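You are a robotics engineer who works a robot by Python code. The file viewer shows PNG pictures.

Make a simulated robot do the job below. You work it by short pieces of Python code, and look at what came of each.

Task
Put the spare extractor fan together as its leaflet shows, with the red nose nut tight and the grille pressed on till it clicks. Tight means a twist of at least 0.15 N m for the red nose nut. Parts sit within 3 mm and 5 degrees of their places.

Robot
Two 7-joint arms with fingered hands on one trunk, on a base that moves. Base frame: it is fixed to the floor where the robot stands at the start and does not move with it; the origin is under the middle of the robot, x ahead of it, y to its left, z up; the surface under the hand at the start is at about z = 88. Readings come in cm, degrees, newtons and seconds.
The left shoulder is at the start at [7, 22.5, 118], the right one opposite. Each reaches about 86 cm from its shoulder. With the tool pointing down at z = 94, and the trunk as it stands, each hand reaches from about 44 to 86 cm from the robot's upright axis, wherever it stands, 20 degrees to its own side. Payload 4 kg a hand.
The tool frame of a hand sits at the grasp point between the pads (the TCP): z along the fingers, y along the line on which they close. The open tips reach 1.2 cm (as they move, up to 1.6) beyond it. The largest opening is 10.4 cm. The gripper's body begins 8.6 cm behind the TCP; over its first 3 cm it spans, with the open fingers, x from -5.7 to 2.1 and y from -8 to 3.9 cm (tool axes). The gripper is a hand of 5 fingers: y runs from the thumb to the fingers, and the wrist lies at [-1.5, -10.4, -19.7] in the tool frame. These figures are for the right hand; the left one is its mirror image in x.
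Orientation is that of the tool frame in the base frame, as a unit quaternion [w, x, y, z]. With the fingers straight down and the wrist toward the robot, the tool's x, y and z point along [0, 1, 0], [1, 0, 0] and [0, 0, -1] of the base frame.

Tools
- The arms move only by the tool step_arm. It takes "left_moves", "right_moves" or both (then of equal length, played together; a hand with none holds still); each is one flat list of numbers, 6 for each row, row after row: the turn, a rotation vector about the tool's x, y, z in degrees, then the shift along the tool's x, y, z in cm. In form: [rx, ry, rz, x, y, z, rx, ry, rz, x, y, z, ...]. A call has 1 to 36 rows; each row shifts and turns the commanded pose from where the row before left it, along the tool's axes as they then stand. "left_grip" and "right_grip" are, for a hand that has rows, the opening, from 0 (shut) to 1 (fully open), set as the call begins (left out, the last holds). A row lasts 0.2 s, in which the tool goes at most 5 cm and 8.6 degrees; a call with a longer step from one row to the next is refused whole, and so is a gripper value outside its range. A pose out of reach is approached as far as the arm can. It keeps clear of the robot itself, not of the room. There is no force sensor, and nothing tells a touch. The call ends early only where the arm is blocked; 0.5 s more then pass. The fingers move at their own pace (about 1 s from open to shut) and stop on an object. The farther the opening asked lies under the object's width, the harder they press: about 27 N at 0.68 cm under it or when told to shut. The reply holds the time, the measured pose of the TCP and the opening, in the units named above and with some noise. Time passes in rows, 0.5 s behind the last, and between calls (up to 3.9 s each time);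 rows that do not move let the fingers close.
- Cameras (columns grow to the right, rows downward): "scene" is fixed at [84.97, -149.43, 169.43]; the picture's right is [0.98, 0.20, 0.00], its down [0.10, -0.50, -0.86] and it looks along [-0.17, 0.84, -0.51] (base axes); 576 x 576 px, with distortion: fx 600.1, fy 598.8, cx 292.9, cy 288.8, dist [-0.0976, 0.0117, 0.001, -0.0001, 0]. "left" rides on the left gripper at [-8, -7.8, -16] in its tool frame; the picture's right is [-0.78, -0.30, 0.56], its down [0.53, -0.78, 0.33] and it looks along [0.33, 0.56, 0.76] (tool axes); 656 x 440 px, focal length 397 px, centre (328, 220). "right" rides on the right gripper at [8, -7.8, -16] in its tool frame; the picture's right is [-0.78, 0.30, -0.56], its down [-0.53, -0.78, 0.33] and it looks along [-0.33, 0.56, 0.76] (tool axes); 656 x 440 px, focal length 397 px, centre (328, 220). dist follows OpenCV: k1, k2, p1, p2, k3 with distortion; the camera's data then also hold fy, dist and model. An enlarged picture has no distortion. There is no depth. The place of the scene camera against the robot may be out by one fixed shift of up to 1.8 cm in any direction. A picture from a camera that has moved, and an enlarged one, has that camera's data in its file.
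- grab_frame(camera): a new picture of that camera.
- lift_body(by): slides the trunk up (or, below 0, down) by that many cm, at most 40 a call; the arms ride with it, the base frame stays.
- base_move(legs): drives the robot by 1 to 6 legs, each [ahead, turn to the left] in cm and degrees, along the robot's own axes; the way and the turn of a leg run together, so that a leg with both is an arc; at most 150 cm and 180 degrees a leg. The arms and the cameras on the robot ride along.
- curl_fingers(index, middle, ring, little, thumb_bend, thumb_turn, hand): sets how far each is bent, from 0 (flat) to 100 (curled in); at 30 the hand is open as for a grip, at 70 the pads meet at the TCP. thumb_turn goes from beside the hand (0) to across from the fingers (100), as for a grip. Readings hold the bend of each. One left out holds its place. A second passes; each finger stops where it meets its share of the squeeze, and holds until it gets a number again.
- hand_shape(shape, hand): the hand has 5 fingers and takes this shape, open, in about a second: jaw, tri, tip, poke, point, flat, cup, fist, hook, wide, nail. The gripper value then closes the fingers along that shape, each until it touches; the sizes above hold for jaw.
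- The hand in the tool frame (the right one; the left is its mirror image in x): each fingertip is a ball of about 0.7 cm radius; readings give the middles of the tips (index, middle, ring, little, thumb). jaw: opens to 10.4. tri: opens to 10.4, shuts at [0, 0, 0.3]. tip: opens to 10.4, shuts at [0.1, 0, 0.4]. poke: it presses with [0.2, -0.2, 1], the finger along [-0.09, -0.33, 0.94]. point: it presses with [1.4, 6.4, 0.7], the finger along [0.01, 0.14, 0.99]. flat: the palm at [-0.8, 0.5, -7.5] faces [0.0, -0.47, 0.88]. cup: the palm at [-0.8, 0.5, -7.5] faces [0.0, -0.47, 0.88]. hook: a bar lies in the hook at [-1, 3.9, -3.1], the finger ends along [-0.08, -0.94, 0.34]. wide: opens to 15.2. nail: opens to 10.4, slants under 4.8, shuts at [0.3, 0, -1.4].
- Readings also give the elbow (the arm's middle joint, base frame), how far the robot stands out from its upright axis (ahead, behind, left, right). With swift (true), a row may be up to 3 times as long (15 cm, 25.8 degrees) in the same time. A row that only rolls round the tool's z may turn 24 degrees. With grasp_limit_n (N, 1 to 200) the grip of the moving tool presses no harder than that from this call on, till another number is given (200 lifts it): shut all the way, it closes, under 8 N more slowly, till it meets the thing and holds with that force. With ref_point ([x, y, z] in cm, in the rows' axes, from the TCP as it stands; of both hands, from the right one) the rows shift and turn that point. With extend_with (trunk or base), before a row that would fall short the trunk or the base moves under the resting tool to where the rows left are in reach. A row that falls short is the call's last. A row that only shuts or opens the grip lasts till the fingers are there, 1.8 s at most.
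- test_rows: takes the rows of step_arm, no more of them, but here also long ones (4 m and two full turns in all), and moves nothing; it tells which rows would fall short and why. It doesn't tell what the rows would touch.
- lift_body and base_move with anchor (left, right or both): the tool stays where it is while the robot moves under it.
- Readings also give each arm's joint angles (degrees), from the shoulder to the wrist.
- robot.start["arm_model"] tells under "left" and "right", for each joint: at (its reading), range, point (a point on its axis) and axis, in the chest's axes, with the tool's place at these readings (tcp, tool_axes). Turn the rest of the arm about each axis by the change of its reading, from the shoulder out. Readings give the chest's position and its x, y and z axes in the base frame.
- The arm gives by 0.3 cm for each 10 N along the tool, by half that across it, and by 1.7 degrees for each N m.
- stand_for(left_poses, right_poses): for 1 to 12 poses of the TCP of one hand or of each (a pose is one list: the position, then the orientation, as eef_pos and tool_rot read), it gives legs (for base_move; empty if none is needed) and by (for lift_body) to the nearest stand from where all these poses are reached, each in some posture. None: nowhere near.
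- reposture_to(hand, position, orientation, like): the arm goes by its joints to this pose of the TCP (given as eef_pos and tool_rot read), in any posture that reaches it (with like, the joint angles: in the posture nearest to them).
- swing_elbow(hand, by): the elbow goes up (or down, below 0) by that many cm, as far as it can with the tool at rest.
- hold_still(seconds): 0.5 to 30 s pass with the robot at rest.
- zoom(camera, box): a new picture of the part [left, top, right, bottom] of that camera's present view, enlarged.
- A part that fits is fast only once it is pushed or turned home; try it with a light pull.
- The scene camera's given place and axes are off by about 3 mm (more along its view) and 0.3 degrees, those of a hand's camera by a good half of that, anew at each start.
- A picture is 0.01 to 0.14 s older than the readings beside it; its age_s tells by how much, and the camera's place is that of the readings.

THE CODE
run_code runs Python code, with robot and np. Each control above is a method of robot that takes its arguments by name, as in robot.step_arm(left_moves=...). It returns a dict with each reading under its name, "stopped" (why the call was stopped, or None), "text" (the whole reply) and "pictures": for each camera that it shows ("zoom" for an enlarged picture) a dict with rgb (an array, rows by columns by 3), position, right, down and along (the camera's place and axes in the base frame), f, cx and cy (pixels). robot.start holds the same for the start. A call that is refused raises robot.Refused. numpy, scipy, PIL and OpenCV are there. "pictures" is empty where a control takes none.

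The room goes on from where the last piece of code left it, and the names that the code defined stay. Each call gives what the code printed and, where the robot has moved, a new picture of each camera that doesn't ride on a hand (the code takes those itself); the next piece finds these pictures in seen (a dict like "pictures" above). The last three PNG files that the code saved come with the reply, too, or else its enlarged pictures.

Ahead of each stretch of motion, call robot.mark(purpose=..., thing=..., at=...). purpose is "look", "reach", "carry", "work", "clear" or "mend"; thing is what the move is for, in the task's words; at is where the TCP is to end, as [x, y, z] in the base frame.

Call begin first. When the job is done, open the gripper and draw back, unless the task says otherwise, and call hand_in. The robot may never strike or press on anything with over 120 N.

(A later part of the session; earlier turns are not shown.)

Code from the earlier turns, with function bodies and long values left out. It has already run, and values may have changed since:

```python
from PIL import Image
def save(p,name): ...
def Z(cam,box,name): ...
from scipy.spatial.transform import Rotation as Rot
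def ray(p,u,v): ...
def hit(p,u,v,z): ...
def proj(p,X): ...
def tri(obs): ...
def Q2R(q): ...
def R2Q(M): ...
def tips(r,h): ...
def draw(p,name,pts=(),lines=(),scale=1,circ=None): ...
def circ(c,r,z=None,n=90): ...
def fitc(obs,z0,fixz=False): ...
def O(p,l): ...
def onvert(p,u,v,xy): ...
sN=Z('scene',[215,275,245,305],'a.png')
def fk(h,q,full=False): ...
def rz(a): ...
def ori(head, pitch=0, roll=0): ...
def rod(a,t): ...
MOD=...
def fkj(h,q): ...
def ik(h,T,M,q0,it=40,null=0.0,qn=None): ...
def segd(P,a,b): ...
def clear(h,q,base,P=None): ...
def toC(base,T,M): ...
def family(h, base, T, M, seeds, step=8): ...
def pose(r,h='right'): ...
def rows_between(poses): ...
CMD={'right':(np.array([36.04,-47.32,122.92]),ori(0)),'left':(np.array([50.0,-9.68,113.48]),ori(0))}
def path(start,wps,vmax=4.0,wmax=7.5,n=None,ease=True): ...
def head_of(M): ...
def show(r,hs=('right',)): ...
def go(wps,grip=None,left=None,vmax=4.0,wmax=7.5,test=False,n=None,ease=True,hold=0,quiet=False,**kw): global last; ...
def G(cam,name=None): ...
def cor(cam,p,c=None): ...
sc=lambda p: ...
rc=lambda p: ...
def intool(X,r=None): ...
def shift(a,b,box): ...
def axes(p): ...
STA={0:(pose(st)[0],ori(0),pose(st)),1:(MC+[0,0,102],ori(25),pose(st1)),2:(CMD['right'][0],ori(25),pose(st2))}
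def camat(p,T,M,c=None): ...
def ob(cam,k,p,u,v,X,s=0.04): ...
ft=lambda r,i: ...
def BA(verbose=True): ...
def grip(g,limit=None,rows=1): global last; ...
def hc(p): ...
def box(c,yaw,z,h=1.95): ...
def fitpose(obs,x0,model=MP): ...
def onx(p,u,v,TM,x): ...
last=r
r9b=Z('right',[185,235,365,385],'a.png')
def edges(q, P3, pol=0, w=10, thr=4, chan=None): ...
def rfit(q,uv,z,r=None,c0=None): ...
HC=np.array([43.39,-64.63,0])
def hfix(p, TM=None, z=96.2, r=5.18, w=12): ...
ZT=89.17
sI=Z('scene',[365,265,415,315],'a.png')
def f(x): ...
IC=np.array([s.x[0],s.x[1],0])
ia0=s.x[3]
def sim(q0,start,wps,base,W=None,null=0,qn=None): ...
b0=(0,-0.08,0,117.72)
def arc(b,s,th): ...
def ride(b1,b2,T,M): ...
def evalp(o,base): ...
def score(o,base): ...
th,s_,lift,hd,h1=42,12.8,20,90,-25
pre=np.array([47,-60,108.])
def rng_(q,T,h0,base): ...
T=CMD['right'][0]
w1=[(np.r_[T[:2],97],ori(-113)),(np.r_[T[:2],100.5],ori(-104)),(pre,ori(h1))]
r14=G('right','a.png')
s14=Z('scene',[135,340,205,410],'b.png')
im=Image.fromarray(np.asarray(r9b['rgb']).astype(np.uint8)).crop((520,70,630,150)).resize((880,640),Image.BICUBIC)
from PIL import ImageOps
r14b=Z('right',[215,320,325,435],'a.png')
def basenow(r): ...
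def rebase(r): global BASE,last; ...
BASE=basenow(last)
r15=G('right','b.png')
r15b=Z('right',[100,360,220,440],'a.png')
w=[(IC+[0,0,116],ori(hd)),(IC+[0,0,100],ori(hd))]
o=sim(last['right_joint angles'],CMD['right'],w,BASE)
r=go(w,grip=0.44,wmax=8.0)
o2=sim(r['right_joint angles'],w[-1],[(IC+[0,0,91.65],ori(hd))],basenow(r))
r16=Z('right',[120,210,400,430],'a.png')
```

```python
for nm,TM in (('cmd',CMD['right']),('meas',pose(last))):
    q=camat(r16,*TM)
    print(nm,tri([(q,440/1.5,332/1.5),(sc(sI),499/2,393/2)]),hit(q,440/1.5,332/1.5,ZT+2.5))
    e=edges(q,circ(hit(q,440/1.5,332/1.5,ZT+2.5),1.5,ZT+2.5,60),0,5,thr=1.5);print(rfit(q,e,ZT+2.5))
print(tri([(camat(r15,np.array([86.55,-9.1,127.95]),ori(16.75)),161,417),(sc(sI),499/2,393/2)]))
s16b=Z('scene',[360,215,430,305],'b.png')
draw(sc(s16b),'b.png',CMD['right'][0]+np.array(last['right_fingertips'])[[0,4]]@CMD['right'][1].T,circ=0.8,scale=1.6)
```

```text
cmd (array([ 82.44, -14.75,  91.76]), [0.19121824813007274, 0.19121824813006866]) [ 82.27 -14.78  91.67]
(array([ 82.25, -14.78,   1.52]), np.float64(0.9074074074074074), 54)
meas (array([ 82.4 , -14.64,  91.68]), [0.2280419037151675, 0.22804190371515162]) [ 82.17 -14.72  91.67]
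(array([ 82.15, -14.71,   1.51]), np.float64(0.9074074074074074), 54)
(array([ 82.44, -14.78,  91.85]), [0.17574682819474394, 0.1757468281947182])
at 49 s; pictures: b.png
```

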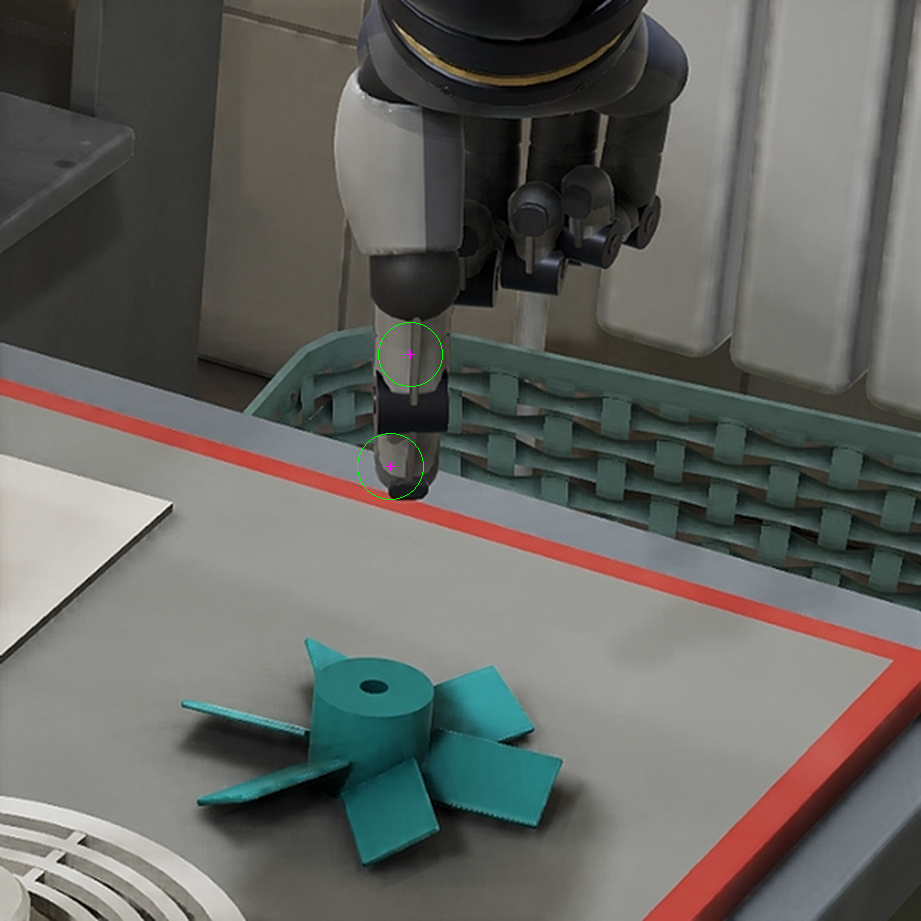

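```python
IC=np.array([82.27,-14.78,0]);Mi=ori(90)
r=go([(IC+[0.03,0,96],Mi),(IC+[0.03,0,91.67],Mi)],vmax=2.2)
print(clear('right',np.array(r['right_joint angles']),basenow(r)))
r17=Z('right',[200,170,460,410],'a.png');s17=Z('scene',[360,245,430,315],'b.png')
draw(hc(r17),'a.png',[IC+[0,0,ZT+2.5]],[circ(IC,1.5,ZT+2.5)],scale=1.5)
```

```text
t 50.6 stopped None
right [ 82.29 -14.95  91.77] head 89.88 zaxis [0.004, -0.004, -1.0] dev [-0.01 -0.17  0.1 ] [-0.23 -0.23 -0.11] open 4.55
  q [35.4, 72.0, -72.2, 43.5, 150.3, -59.7, -108.9] elbow [57.89, -25.8, 128.55]
  tips [[-0.03, 3.0, 0.37], [-0.85, -0.29, -4.68], [-2.47, -0.72, -5.47], [-3.73, -0.81, -6.21], [0.06, -3.13, 0.34]] bend [52.0, 93.0, 95.0, 96.0, 52.0, 100.0]
({'up': np.float64(7.601588709713386), 'fore': np.float64(3.0158685221603765), 'hand': np.float64(10.783639702092579), 'cam': np.float64(9.569810747583935), 'fing': np.float64(8.475992236236788)}, array([ 57.86, -25.66, 128.77]))
at 51 s; pictures: scene, b.png, a.png
```

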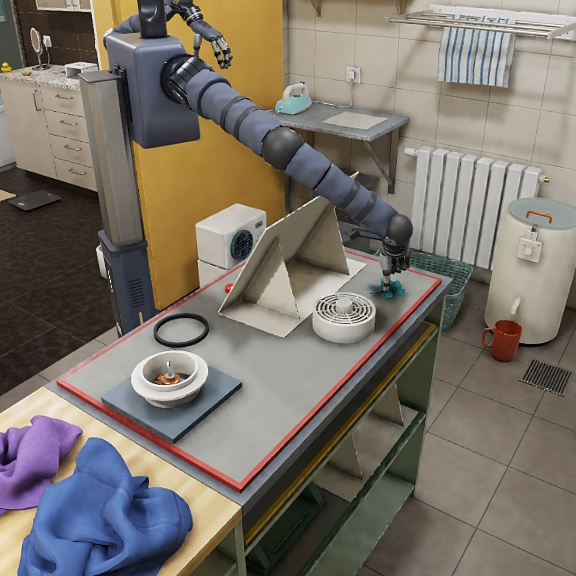

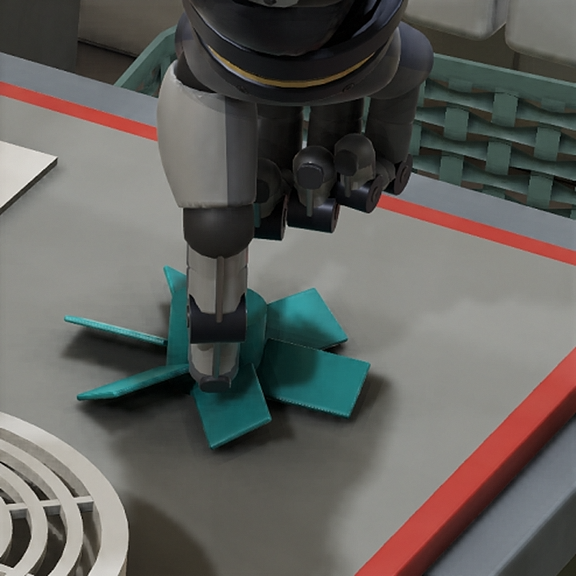

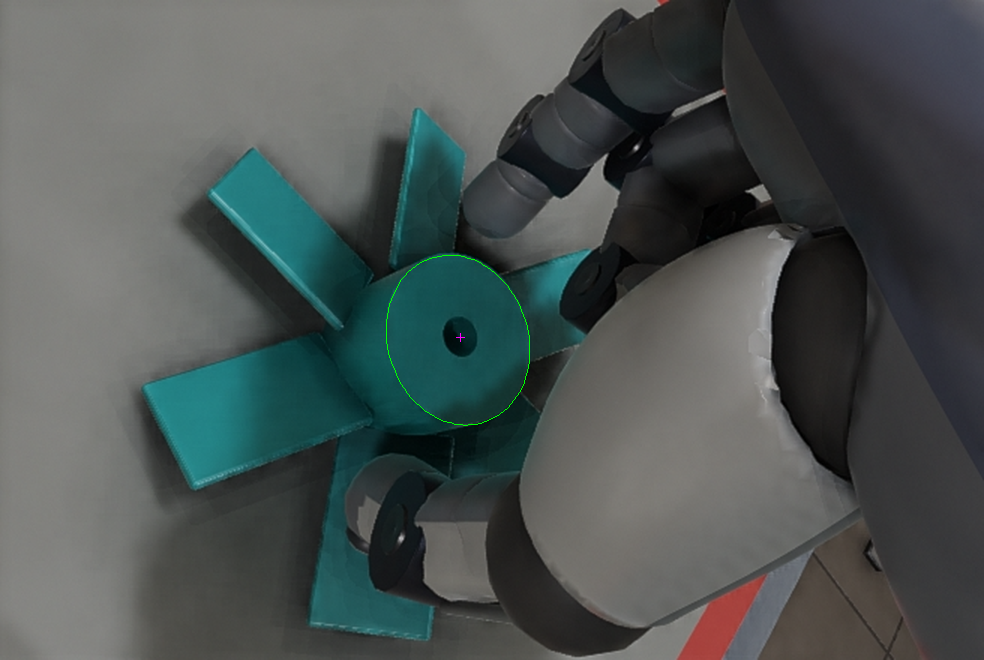

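```python
r=go([(IC+[0.03,0,91.47],Mi)],n=1,ease=False,grip=0.0,grasp_limit_n=7,hold=6)
r18=Z('right',[200,170,460,410],'a.png');s18=Z('scene',[360,245,430,315],'b.png')
draw(hc(r18),'a.png',[IC+[0,0,ZT+2.5]],[circ(IC,1.5,ZT+2.5)],scale=1.5)
```

```text
t 52.5 stopped None
right [ 82.3  -14.75  91.49] head 89.88 zaxis [0.004, -0.004, -1.0] dev [0.   0.03 0.02] [-0.23 -0.23 -0.11] open 2.4
  q [35.2, 71.7, -72.2, 43.2, 150.4, -59.6, -109.2] elbow [58.22, -25.63, 128.62]
  tips [[0.01, 1.71, 0.42], [-0.85, -0.29, -5.32], [-2.57, -0.74, -6.14], [-3.52, -0.59, -6.7], [-0.06, -2.11, 0.25]] bend [62.0, 97.0, 99.0, 100.0, 60.0, 100.0]
at 52 s; pictures: scene, b.png, a.png
```

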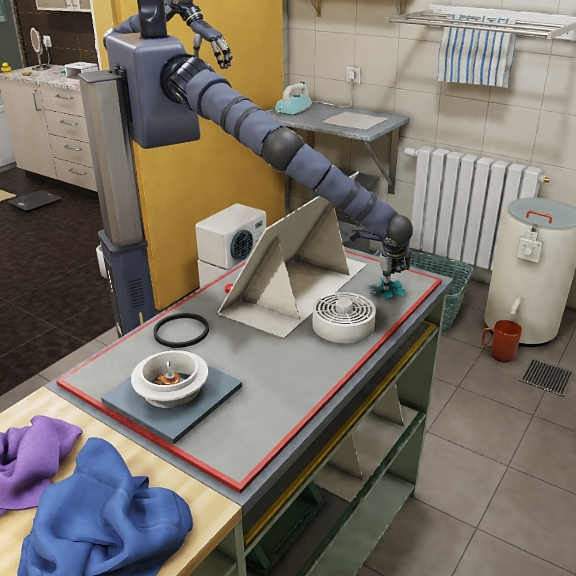

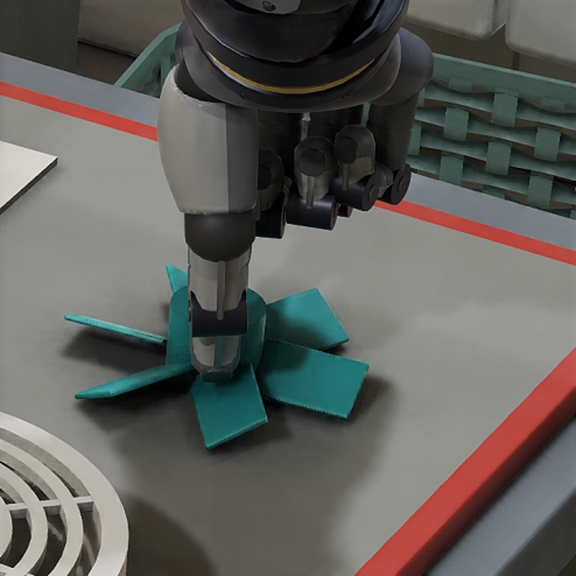

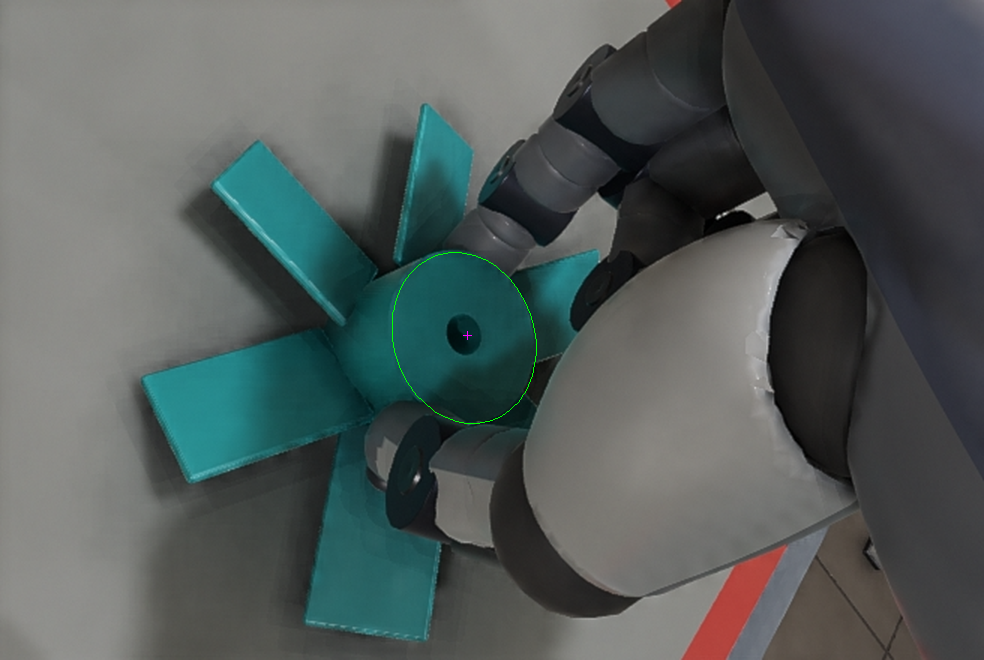

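```python
def ik(h,T,M,q0,it=40,null=0.0,qn=None):
    q=np.array(q0,float);rg=MOD[h][3]
    for k in range(it):
        t,m,pts,J,ax=fkj(h,q)
        e=np.r_[T-t,20*Rot.from_matrix(M@m.T).as_rotvec()]
        if np.linalg.norm(e)<0.02: break
        free=np.ones(7)
        for _ in range(3):
            Jf=J*free;dq=np.degrees(Jf.T@np.linalg.solve(Jf@Jf.T+0.5*np.eye(6),e))
            bad=((q<=rg[:,0]+1.01)&(dq<0))|((q>=rg[:,1]-1.01)&(dq>0))
            if not bad.any(): break
            free[bad]=0
        dq*=min(1,15/(np.abs(dq).max()+1e-9));q=np.clip(q+dq,rg[:,0]+1,rg[:,1]-1)
    return q,np.linalg.norm(e)
def rng2(q,T,h0,base):
    out=[]
    for sg in (1,-1):
        qq=np.array(q);hh=h0
        for k in range(60):
            q2,e=ik('right',*toC(base,T,ori(hh+sg*5)),qq,12)
            if e>0.1 or np.abs(q2-qq).max()>17: break
            qq=q2;hh+=sg*5
        out.append((hh,qq.round()))
    return out
B1=basenow(last);qq=np.array(last['right_joint angles'])
for hup in (75,45):
  w3=[(IC+[0,0,104],ori(90)),(IC+[-1,-2,123],ori(hup))]
  o3=sim(qq,CMD['right'],w3,B1);print(evalp(o3,B1))
  for th2 in (-10,0,10,20):
    for dz in (-8,-14,-20):
      b2=B1[:2]+(th2,B1[3]+dz);s2_=ride(B1,b2,*w3[-1])
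      o4=sim(o3[-1][0],s2_,[(HC+[0,0,104],ori(0)),(HC+[0,0,98.5],ori(0))],b2)
      a,b=rng2(o4[-1][0],HC+[0,0,98.5],0,b2);print(th2,dz,s2_[0].round(),a[0]-b[0],a,b)
```

```text
clr 4.2 fore@0/16 err 0.00 lim 14 q [ 50. 105. -55.  78. 133. -69. -64.] elb [ 50. -35. 144.]
-10 -8 [ 38. -63. 115.] 290 (80, array([  70.,   55.,  -69.,    7.,  109., -108., -138.])) (-210, array([  75.,   48.,  -89.,   14.,   87., -114.,  164.]))
-10 -14 [ 38. -63. 109.] 305 (85, array([  74.,   61.,  -62.,   20.,  101., -114., -133.])) (-220, array([  92.,   48., -146.,   17.,  138., -114.,  171.]))
-10 -20 [ 38. -63. 103.] 280 (75, array([  76.,   68.,  -57.,   32.,  104., -114., -114.])) (-205, array([ 109.,   52., -146.,   34.,  122., -114.,  166.]))
0 -8 [ 49. -58. 115.] 175 (95, array([  67.,   66.,  -98.,    7.,  133., -111., -155.])) (-80, array([-55., 146., -48., 100., 163.,  12.,  52.]))
0 -14 [ 49. -58. 109.] 165 (95, array([  72.,   76.,  -79.,   25.,  115., -114., -143.])) (-70, array([-36., 144., -53., 104., 163.,   9.,  31.]))
0 -20 [ 49. -58. 103.] 145 (80, array([  70.,   84.,  -64.,   36.,  114., -114., -121.])) (-65, array([-22., 146., -57., 105., 153.,   2.,  30.]))
10 -8 [ 60. -50. 115.] 285 (75, array([  83.,   90., -136.,   29.,  163.,  -96., -140.])) (-210, array([-65., 106.,  -6.,  39., 146., -94., 161.]))
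10 -14 [ 60. -50. 109.] 335 (105, array([  82.,   87., -107.,   25.,  126., -114., -158.])) (-230, array([ -56.,  108.,  -22.,   32.,  163., -105.,  171.]))
10 -20 [ 60. -50. 103.] 170 (85, array([  63.,   96.,  -73.,   33.,  126., -114., -133.])) (-85, array([-26., 146., -71., 105., 163.,  -1.,  43.]))
20 -8 [ 68. -41. 115.] 295 (70, array([ 113.,  105., -143.,   20.,  143., -102., -137.])) (-225, array([ -45.,   89.,  -17.,   24.,  141., -104.,  166.]))
20 -14 [ 68. -41. 109.] 330 (95, array([  89.,   96., -143.,   14.,  155., -114., -161.])) (-235, array([  -9.,   96.,  -71.,   24.,  163., -109.,  170.]))
20 -20 [ 68. -41. 103.] 325 (90, array([  42.,  102., -100.,   22.,  163., -114., -155.])) (-235, array([  -2.,  103.,  -77.,   28.,  163., -113.,  170.]))
clr 4.2 fore@0/18 err 0.00 lim 14 q [ 38. 117. -55.  93. 130. -43. -33.] elb [ 46. -35. 150.]
-10 -8 [ 38. -63. 115.] 290 (80, array([  70.,   55.,  -63.,    7.,  103., -108., -138.])) (-210, array([  75.,   48.,  -89.,   14.,   87., -114.,  164.]))
-10 -14 [ 38. -63. 109.] 305 (85, array([  74.,   61.,  -62.,   20.,  100., -114., -133.])) (-220, array([  92.,   48., -146.,   17.,  138., -114.,  171.]))
-10 -20 [ 38. -63. 103.] 270 (70, array([  66.,   68.,  -39.,   36.,   97., -114., -108.])) (-200, array([ -65.,  136.,   -0.,   38.,  147., -105.,  156.]))
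0 -8 [ 49. -58. 115.] 175 (95, array([  68.,   66., -100.,    7.,  135., -111., -155.])) (-80, array([-55., 146., -48., 100., 163.,  12.,  52.]))
0 -14 [ 49. -58. 109.] 165 (95, array([  72.,   76.,  -79.,   25.,  116., -114., -143.])) (-70, array([-36., 144., -53., 104., 163.,   9.,  31.]))
0 -20 [ 49. -58. 103.] 145 (80, array([  70.,   84.,  -63.,   36.,  114., -114., -121.])) (-65, array([-22., 146., -57., 105., 153.,   2.,  30.]))
10 -8 [ 60. -50. 115.] 285 (75, array([  90.,   90., -142.,   29.,  163.,  -96., -140.])) (-210, array([-65., 106.,  -6.,  39., 146., -94., 161.]))
10 -14 [ 60. -50. 109.] 335 (105, array([  83.,   87., -108.,   25.,  126., -114., -158.])) (-230, array([ -56.,  108.,  -22.,   32.,  163., -105.,  171.]))
10 -20 [ 60. -50. 103.] 170 (85, array([  63.,   96.,  -73.,   33.,  126., -114., -133.])) (-85, array([-26., 146., -71., 105., 163.,  -1.,  43.]))
20 -8 [ 68. -41. 115.] 300 (75, array([ 132.,  104., -146.,   12.,  125., -108., -143.])) (-225, array([ -45.,   89.,  -17.,   24.,  141., -104.,  166.]))
20 -14 [ 68. -41. 109.] 330 (95, array([  89.,   96., -143.,   14.,  155., -114., -161.])) (-235, array([  -9.,   96.,  -71.,   24.,  163., -109.,  170.]))
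20 -20 [ 68. -41. 103.] 325 (90, array([  42.,  102., -100.,   22.,  163., -114., -155.])) (-235, array([  -2.,  103.,  -77.,   28.,  163., -113.,  170.]))
at 52 s; pictures: none, as the robot has not moved
```

```python
robot.mark(purpose='carry',thing='impeller',at=[43.4,-64.6,96.9])
w3=[(IC+[0.03,0,94],ori(90)),(IC+[0.5,0.5,104],ori(88)),([86,-10.5,123],ori(70))]
print(evalp(sim(qq,CMD['right'],w3,B1),B1))
r=go(w3)
r19=Z('right',[200,170,460,410],'a.png')
T,M=CMD['right'];hubT=(IC+[0,0,ZT+2.5]-(IC+[0.03,0,91.47]))@Mi;print(hubT)
draw(hc(r19),'a.png',[T+M@hubT],[circ(T+M@hubT,1.5)],scale=1.5)
```

```text
clr 4.1 fore@0/17 err 0.00 lim 14 q [ 58.  91. -51.  73. 116. -72. -49.] elb [ 55. -31. 139.]
t 54.9 stopped None
right [ 86.04 -10.38 123.08] head 69.96 zaxis [0.003, -0.005, -1.0] dev [0.04 0.12 0.08] [-0.27 -0.19 -0.04] open 2.39
  q [49.2, 91.3, -41.3, 73.4, 115.2, -72.2, -48.4] elbow [55.1, -31.37, 138.51]
  tips [[0.01, 1.71, 0.42], [-0.77, -0.23, -5.76], [-2.53, -0.42, -6.65], [-3.64, -0.61, -6.99], [-0.06, -2.11, 0.25]] bend [62.0, 100.0, 100.0, 100.0, 60.0, 100.0]
[ 0.03 -0.   -0.2 ]
at 55 s; pictures: scene, a.png
```

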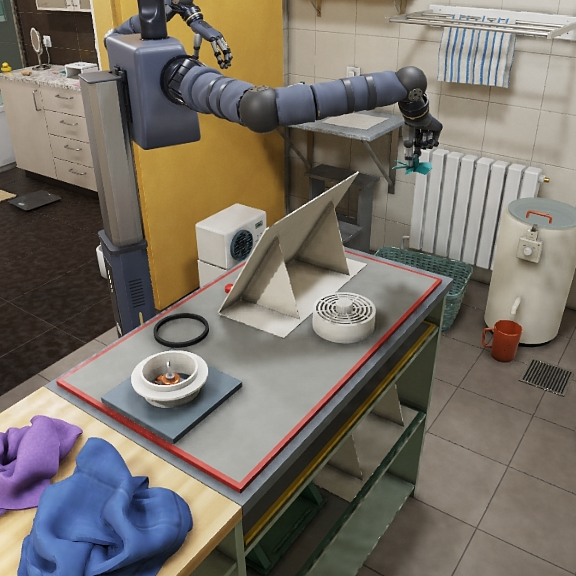

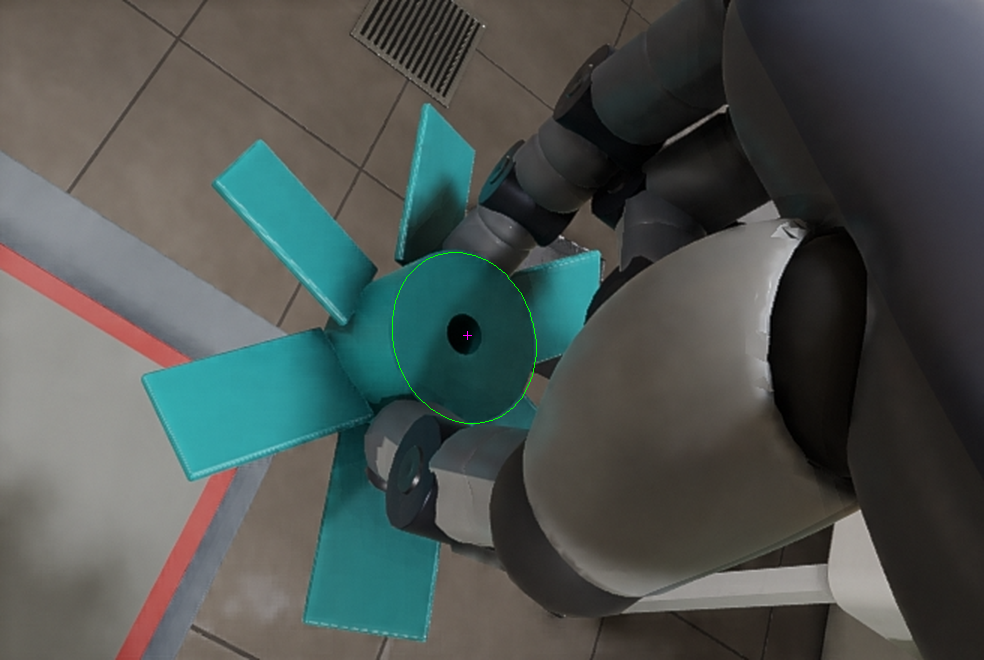

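```python
BASE=basenow(last)
r=robot.base_move(legs=[[0,-54]]);rebase(r)
print(clear('right',np.array(r['right_joint angles']),basenow(r)[:3]+(basenow(r)[3]-14,)))
r=robot.lift_body(by=-14);rebase(r)
r20=G('right','a.png');s20=Z('scene',[105,255,235,415],'b.png')
```

```text
base [ 11.66   4.41 -13.8  137.89] [11.6, 4.49, -13.6]
t 57.9 stopped None
right [ 41.44 -65.13 123.12] head 14.63 zaxis [0.002, -0.004, -1.0] dev [0.05 0.24 0.12] [-0.23 -0.11  0.23] open 2.39
  q [49.1, 91.4, -41.3, 73.4, 115.6, -72.0, -48.6] elbow [6.64, -51.8, 138.65]
  tips [[0.01, 1.71, 0.42], [-0.77, -0.23, -5.76], [-2.53, -0.42, -6.65], [-3.64, -0.61, -6.99], [-0.07, -2.04, 0.36]] bend [62.0, 100.0, 100.0, 100.0, 60.0, 100.0]
({'up': np.float64(39.38456444372698), 'fore': np.float64(36.37016803631611), 'hand': np.float64(26.47553229048022), 'cam': np.float64(31.36196626071728), 'fing': np.float64(25.29208658939923)}, array([  6.53, -51.48, 124.71]))
base [ 11.69   4.44 -13.74 123.97] [11.6, 4.49, -13.5]
t 60.1 stopped None
right [ 41.62 -65.23 109.22] head 14.54 zaxis [0.002, -0.004, -1.0] dev [0.13 0.08 0.14] [-0.23 -0.11  0.09] open 2.42
  q [50.1, 91.3, -42.0, 73.3, 115.3, -72.2, -48.4] elbow [6.49, -51.38, 124.61]
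  tips [[0.01, 1.71, 0.42], [-0.77, -0.23, -5.76], [-2.53, -0.42, -6.65], [-3.64, -0.61, -6.99], [0.05, -2.16, 0.34]] bend [62.0, 100.0, 100.0, 100.0, 60.0, 100.0]
at 60 s; pictures: scene, a.png, b.png
```

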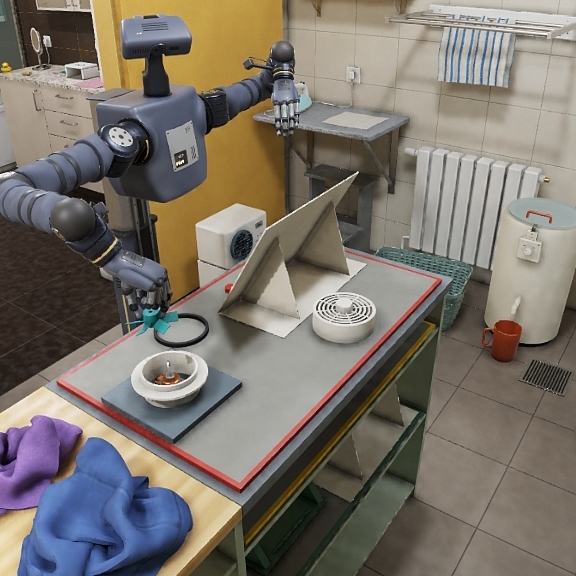

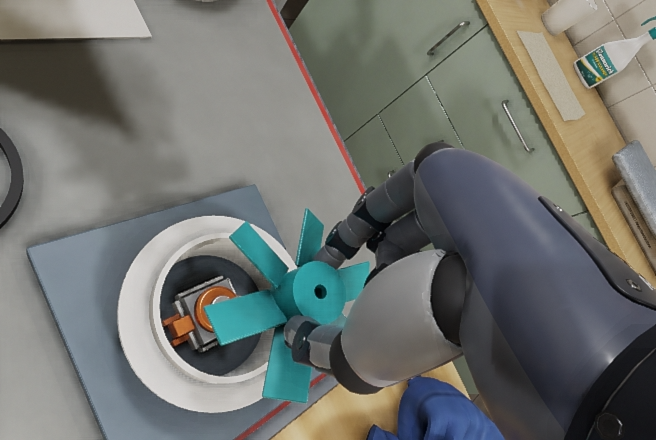

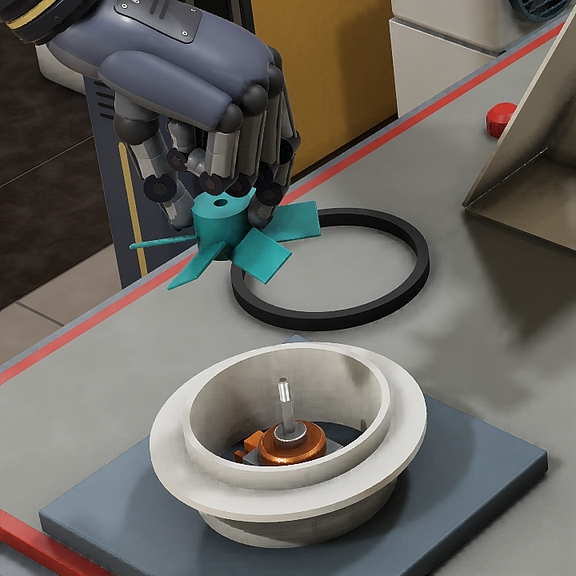

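```python
CMD['right']=(pose(last)[0]*0.5+CMD['right'][0]*0.5,ori(14.5))
T14=STA[14][2];q=camat(r14b,*T14)
keep=CMD['right'];CMD['right']=STA[14][:2];TM=hfix(r14,T14,w=5);CMD['right']=keep
q=camat(r14b,*TM)
e=edges(q,circ(HC,0.9,94.36,60),0,8,thr=3);print('collar hand',rfit(q,e,94.36,r=0.9),hit(q,357,213,94.36))
m=sc(s14);print('collar scene',hit(m,435/1.5,436/1.5,94.36),'top',hit(m,410/1.5,259/1.5,97.9),tri([(m,435/1.5,436/1.5),(q,357,213)]))
SH=np.array([43.35,-64.59,97.9])
Mi=ori(14.5)
r=go([(np.r_[SH[:2],104]-Mi@[hubT[0],hubT[1],0],Mi),(np.r_[SH[:2],100.9]-Mi@[hubT[0],hubT[1],0],Mi)],vmax=2.5)
r21=Z('right',[130,170,460,440],'a.png');s21=Z('scene',[120,315,210,405],'b.png')
Image.open('a.png').resize((1312,880),Image.LANCZOS).save('a.png');Image.open('b.png').resize((1152,1152),Image.LANCZOS).save('b.png')
```

```text
rim fit [ 43.4  -64.62   5.16] 0.79 114 hand offset [-0.1  -0.01 -0.07]
collar hand (array([ 43.36, -64.59,   0.87]), np.float64(0.5714285714285714), 56) [ 43.35 -64.69  94.36]
collar scene [ 43.4  -64.63  94.36] top [ 43.34 -64.56  97.9 ] (array([ 43.38, -64.66,  94.38]), [0.03067254362944409, 0.030672543629432607])
t 61.5 stopped None
right [ 43.45 -64.62 100.75] head 14.63 zaxis [0.002, -0.004, -1.0] dev [ 0.09 -0.   -0.15] [-0.23 -0.11  0.13] open 2.42
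  q [42.9, 88.7, -47.7, 73.6, 119.1, -59.8, -53.0] elbow [7.65, -51.83, 123.14]
  tips [[0.01, 1.71, 0.42], [-0.77, -0.23, -5.76], [-2.53, -0.42, -6.65], [-3.64, -0.61, -6.99], [0.05, -2.16, 0.34]] bend [62.0, 100.0, 100.0, 100.0, 60.0, 100.0]
at 61 s; pictures: scene, a.png, b.png
```

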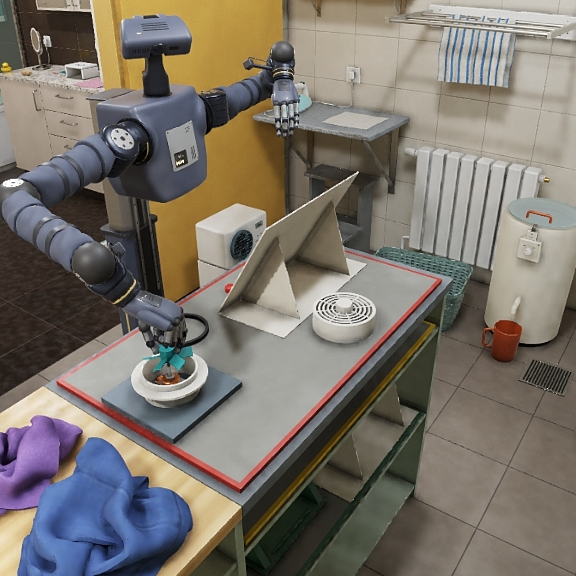

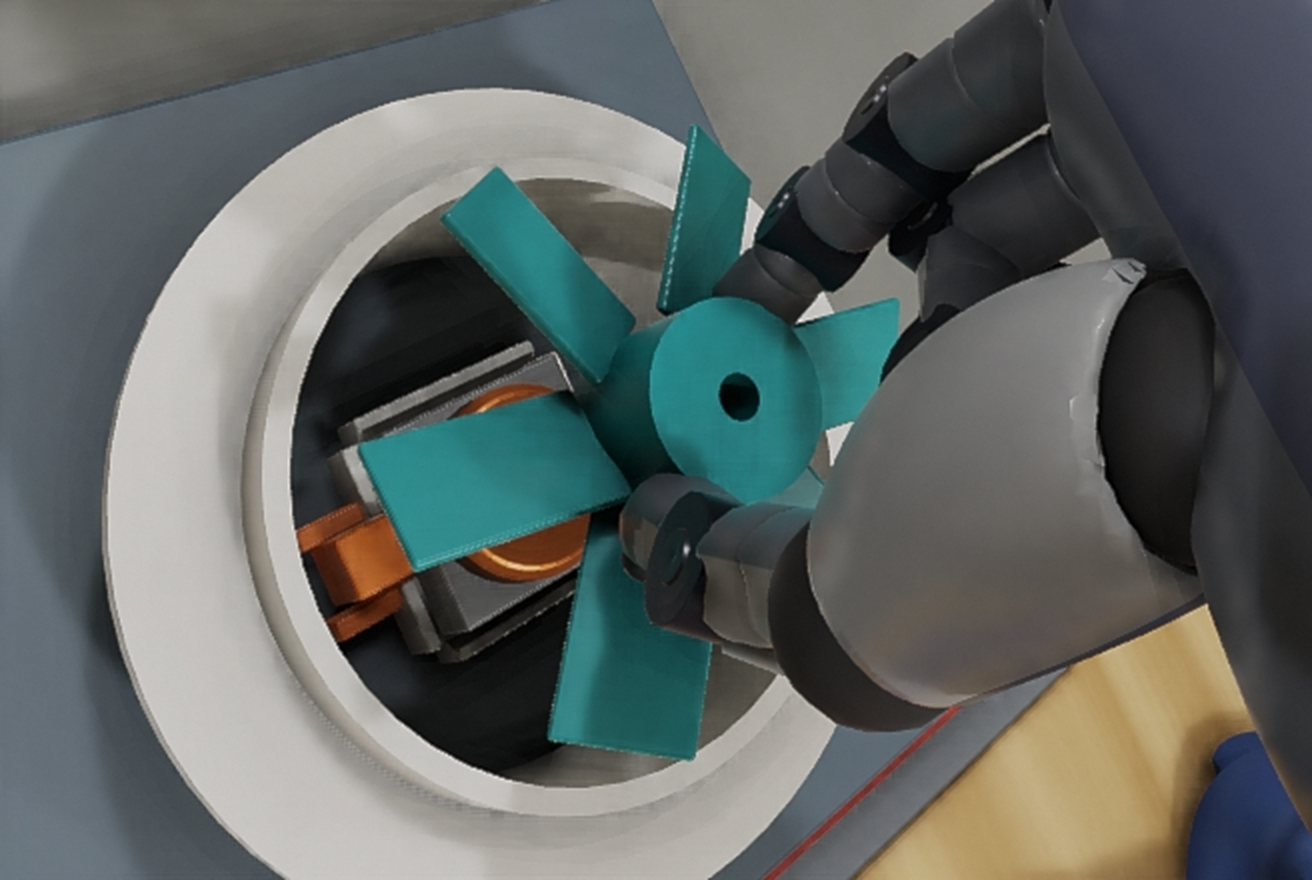

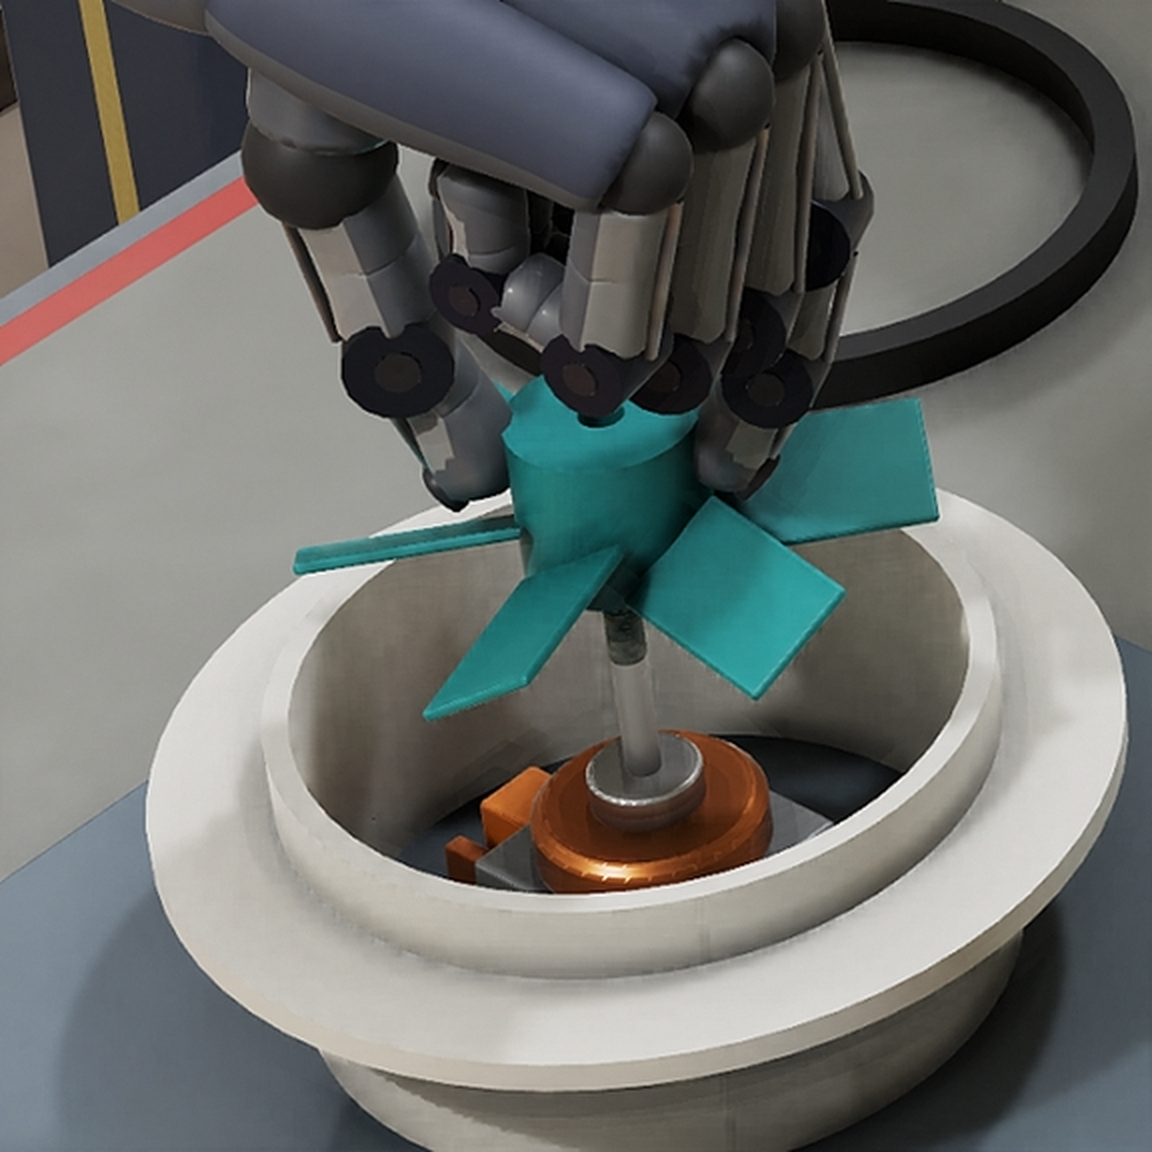

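```python
TM=hfix(r21,pose(last),w=8);q=camat(r21,*TM);m=sc(s21)
X,e=tri([(q,739/2-.25,397/2-.25),(m,602/2-.25,414/2-.25)]);print('hole top',X,e,'in tool',(X-TM[0])@TM[1])
print('collar',hit(m,644/2-.25,769/2-.25,94.36),'thread start',hit(m,627/2-.25,654/2-.25,96.6))
model={'top':(0,0,2.5)}
for k in range(6):
    model['h%d'%k]=rz(60*k)@np.array([4.79,0.88,1.19]);model['l%d'%k]=rz(60*k)@np.array([4.79,-0.88,0.2])
a0=ia0-75.5
print({n:(proj(q,X-[0,0,2.5]+rz(a0)@np.array(v))[0]*2).round().tolist() for n,v in model.items()})
print({n:(proj(m,X-[0,0,2.5]+rz(a0)@np.array(v))[0]*2).round().tolist() for n,v in model.items()})
print(shift(r18,r19,[100,100,330,320]))
```

```text
rim fit [ 43.41 -64.64   5.2 ] 0.83 127 hand offset [ 0.15  0.05 -0.15]
hole top [ 43.39 -64.45 101.11] [0.007546300296374343, 0.007546300296377677] in tool [ 0.15 -0.07 -0.36]
collar [ 43.39 -64.61  94.36] thread start [ 43.35 -64.58  96.6 ]
{'top': [739.0, 396.0], 'h0': [916.0, 579.0], 'l0': [829.0, 671.0], 'h1': [892.0, 293.0], 'l1': [890.0, 399.0], 'h2': [685.0, 123.0], 'l2': [740.0, 177.0], 'h3': [436.0, 222.0], 'l3': [487.0, 172.0], 'h4': [418.0, 577.0], 'l4': [357.0, 457.0], 'h5': [701.0, 760.0], 'l5': [557.0, 743.0]}
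{'top': [601.0, 414.0], 'h0': [533.0, 683.0], 'l0': [431.0, 718.0], 'h1': [851.0, 590.0], 'l1': [763.0, 696.0], 'h2': [915.0, 397.0], 'l2': [937.0, 514.0], 'h3': [682.0, 297.0], 'l3': [792.0, 363.0], 'h4': [379.0, 380.0], 'l4': [480.0, 382.0], 'h5': [295.0, 572.0], 'l5': [295.0, 555.0]}
((1.0219853127460397, 0.12854068598437607), 0.35763258630258066)
at 61 s; pictures: none, as the robot has not moved
```

```python
oh=[('top',739,397),('h1',896,299),('h2',695,126),('l2',749,179),('h3',444,216),('l3',497,169),('h4',418,568),('l4',361,448),('h5',694,757),('l5',551,739)]
os_=[('top',602,414),('h0',526,679),('l0',425,715),('h1',843,591),('l1',755,695),('h2',918,401),('l2',938,517)]
ip,iM=fitpose([(q,n,u/2-.25,v/2-.25) for n,u,v in oh]+[(m,n,u/2-.25,v/2-.25) for n,u,v in os_],np.r_[X-[0,0,2.5],0,0,np.radians(a0)],model)
print('bottom',ip,'top',ip+iM@[0,0,2.5])
SH=np.array([43.345,-64.57,97.9])
```

```text
pos [ 43.42 -64.46  98.64] yaw -93.4 axis [-0.007, 0.006, 1.0] res 0.054
bottom [ 43.42 -64.46  98.64] top [ 43.4  -64.45 101.14]
at 61 s; pictures: none, as the robot has not moved
```

```python
T0=CMD['right'][0]+[-0.07,-0.11,0]
r=go([(T0+[0,0,-0.3],Mi),(T0+[0,0,-1.7],Mi)],vmax=0.5)
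r22=Z('right',[130,170,460,440],'a.png');s22=Z('scene',[120,315,210,405],'b.png')
print(shift(r21,r22,[320,130,420,260]))
```

```text
t 62.8 stopped None
right [ 43.32 -64.73  99.11] head 14.63 zaxis [0.002, -0.004, -1.0] dev [ 0.03 -0.   -0.09] [-0.23 -0.11  0.13] open 2.33
  q [41.3, 88.3, -48.8, 72.9, 120.6, -57.7, -54.9] elbow [7.65, -51.66, 122.85]
  tips [[0.01, 1.8, 0.4], [-0.77, -0.23, -5.76], [-2.53, -0.42, -6.65], [-3.64, -0.61, -6.99], [-0.08, -2.1, 0.24]] bend [61.0, 100.0, 100.0, 100.0, 61.0, 100.0]
((0.409716998636398, 0.34419888550488054), 0.863309009693287)
at 63 s; pictures: scene, a.png, b.png
```

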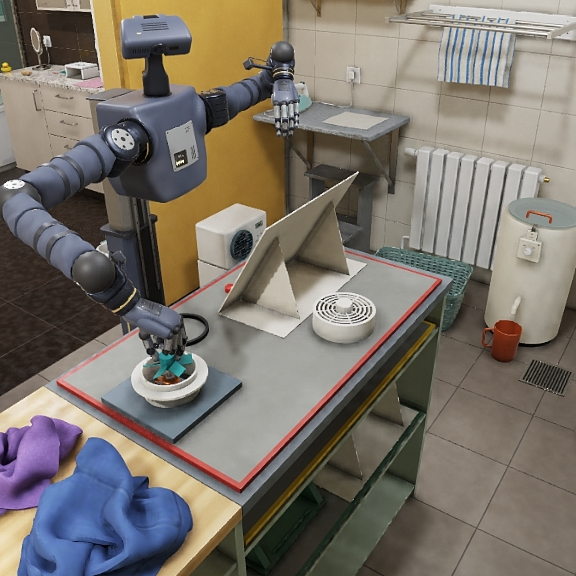

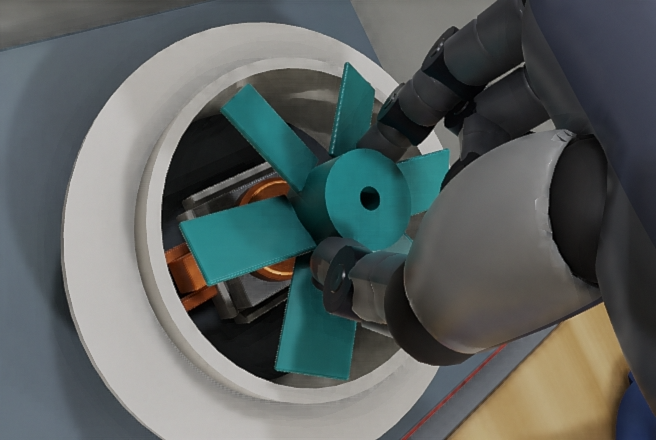

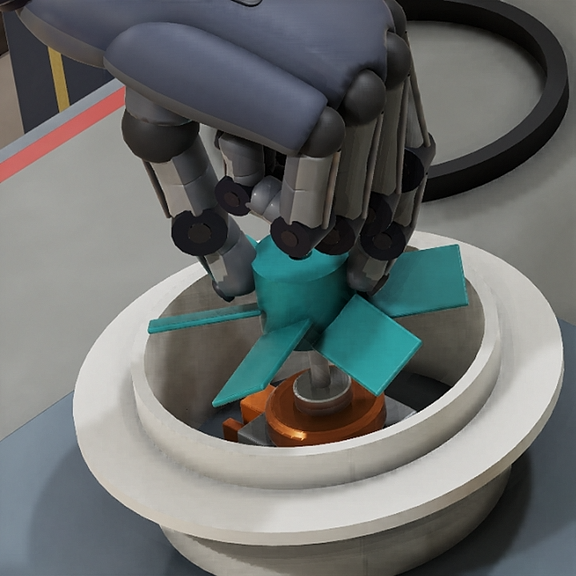

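```python
r=go([(np.r_[T0[:2],96.35],Mi)],vmax=0.8)
r23=Z('right',[200,170,460,410],'a.png');s23=Z('scene',[135,335,205,405],'b.png')
TM=hfix(r23,pose(last),w=10)
draw(camat(r23,*TM),'a.png',[HC+[0,0,96.86],SH],[circ(HC,1.5,96.86),circ(HC,5.18,96.2)],scale=1.5)
draw(sc(s23),'b.png',[HC+[0,0,96.86],SH],[circ(HC,1.5,96.86),circ(HC,5.18,96.2)],scale=1.5)
```

```text
t 64.3 stopped None
right [ 43.28 -64.57  96.58] head 14.54 zaxis [0.004, -0.005, -1.0] dev [-0.01  0.16  0.23] [-0.3  -0.2   0.04] open 2.32
  q [38.9, 87.2, -50.1, 71.9, 122.5, -54.5, -57.5] elbow [8.02, -51.86, 122.19]
  tips [[0.01, 1.8, 0.4], [-0.77, -0.23, -5.76], [-2.53, -0.42, -6.65], [-3.64, -0.61, -6.99], [-0.1, -2.02, 0.28]] bend [61.0, 100.0, 100.0, 100.0, 60.0, 100.0]
rim fit [ 43.4  -64.65   5.2 ] 0.99 91 hand offset [0.12 0.04 0.23]
at 64 s; pictures: scene, a.png, b.png
```

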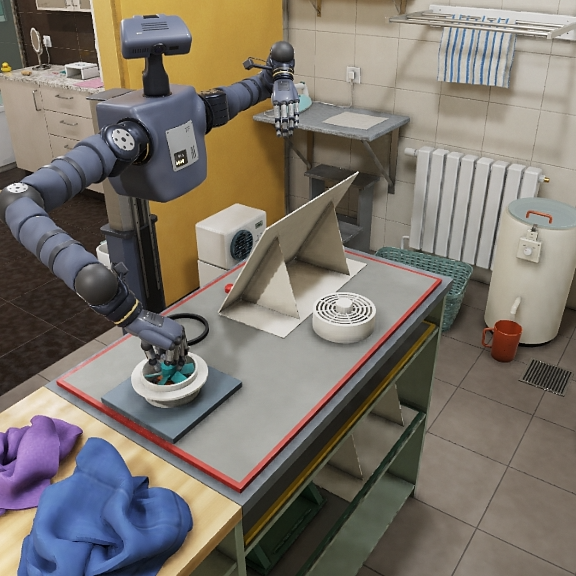

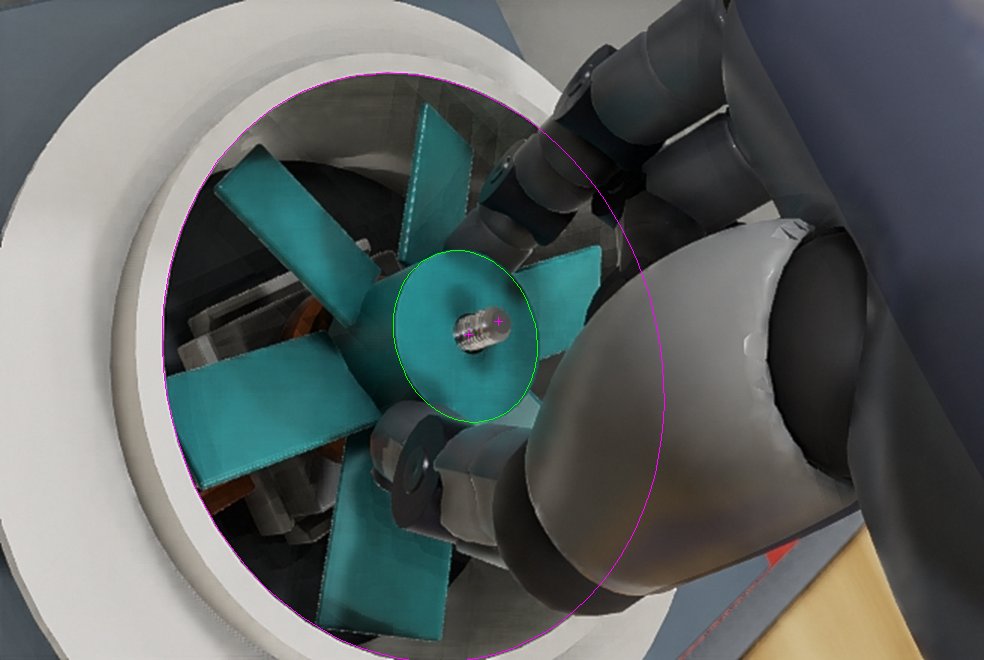

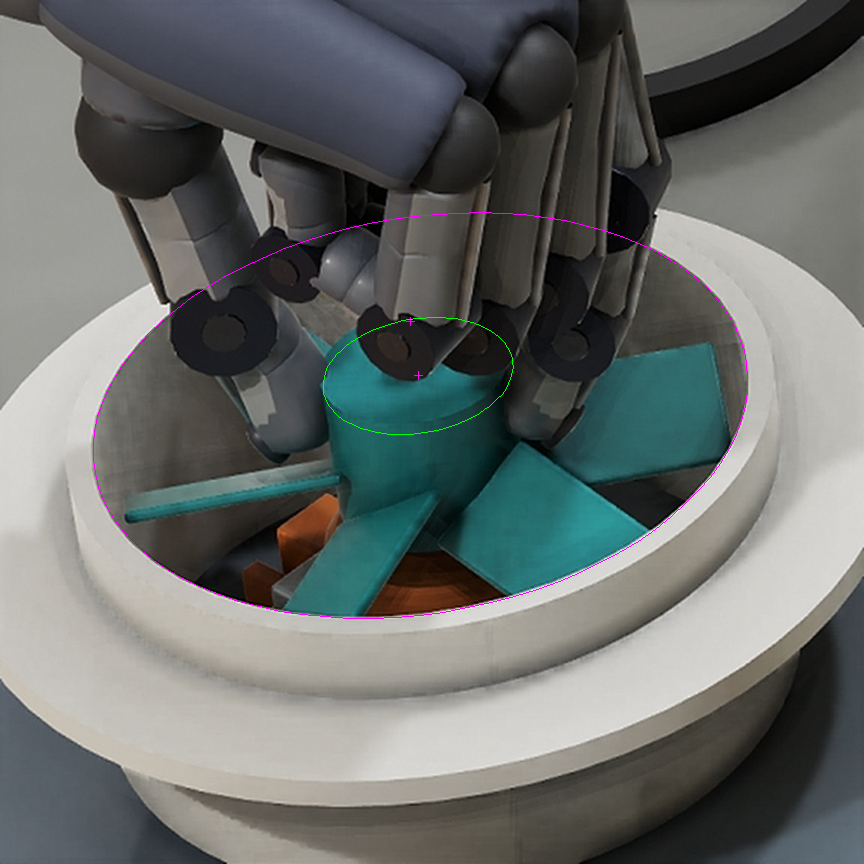

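```python
m=sc(sN);print('nut bottom',fitc(O(m,[(214,308),(228,328),(256,340)]),ZT,True),[hit(m,287,216,z) for z in (90.8,91,91.2)])
NC=np.array([43.1,-22.8,0]);B2=basenow(last)
w=[(np.r_[T0[:2],99.5],Mi),(np.r_[T0[:2]+[0,3],103],ori(18)),(NC+[-1,-8,103],ori(55)),(NC+[0,0,98],ori(67))]
o=sim(last['right_joint angles'],CMD['right'],w,B2);print(evalp(o,B2))
o=sim(o[-1][0],w[-1],[(NC+[0,0,90.4],ori(67))],B2);print(evalp(o,B2),clear('right',o[-1][0],B2))
go(w+[(NC+[0,0,90.4],ori(67))],test=True)
```

```text
nut bottom (array([ 43.09, -22.85,   1.44,  89.17]), np.float64(1.2810680205532776e-07)) [array([ 42.96, -22.74,  90.8 ]), array([ 43.07, -23.06,  91.  ]), array([ 43.18, -23.38,  91.2 ])]
clr 0.4 fing@15/25 err 0.00 lim 15 q [ 43.  70. -50. 129.  94. -63. -32.] elb [ 15. -51. 115.]
clr -0.6 fing@3/4 err 0.00 lim 16 q [ 35.  68. -55. 124.  87. -55. -37.] elb [ 15. -50. 113.] ({'up': np.float64(32.50430346061943), 'fore': np.float64(7.886609548116581), 'hand': np.float64(2.613857245778645), 'cam': np.float64(11.911541212671512), 'fing': np.float64(-0.6480757651340165)}, array([ 14.72, -50.24, 113.03]))
16 every row is in reach
right fingertips at the last pose, as now bent (base frame): [[43.7, -21.2, 89.8], [43.6, -23.3, 96.0], [45.1, -24.2, 96.8], [46.2, -24.8, 97.3], [42.3, -24.7, 89.9]]
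at 64 s; pictures: scene
```

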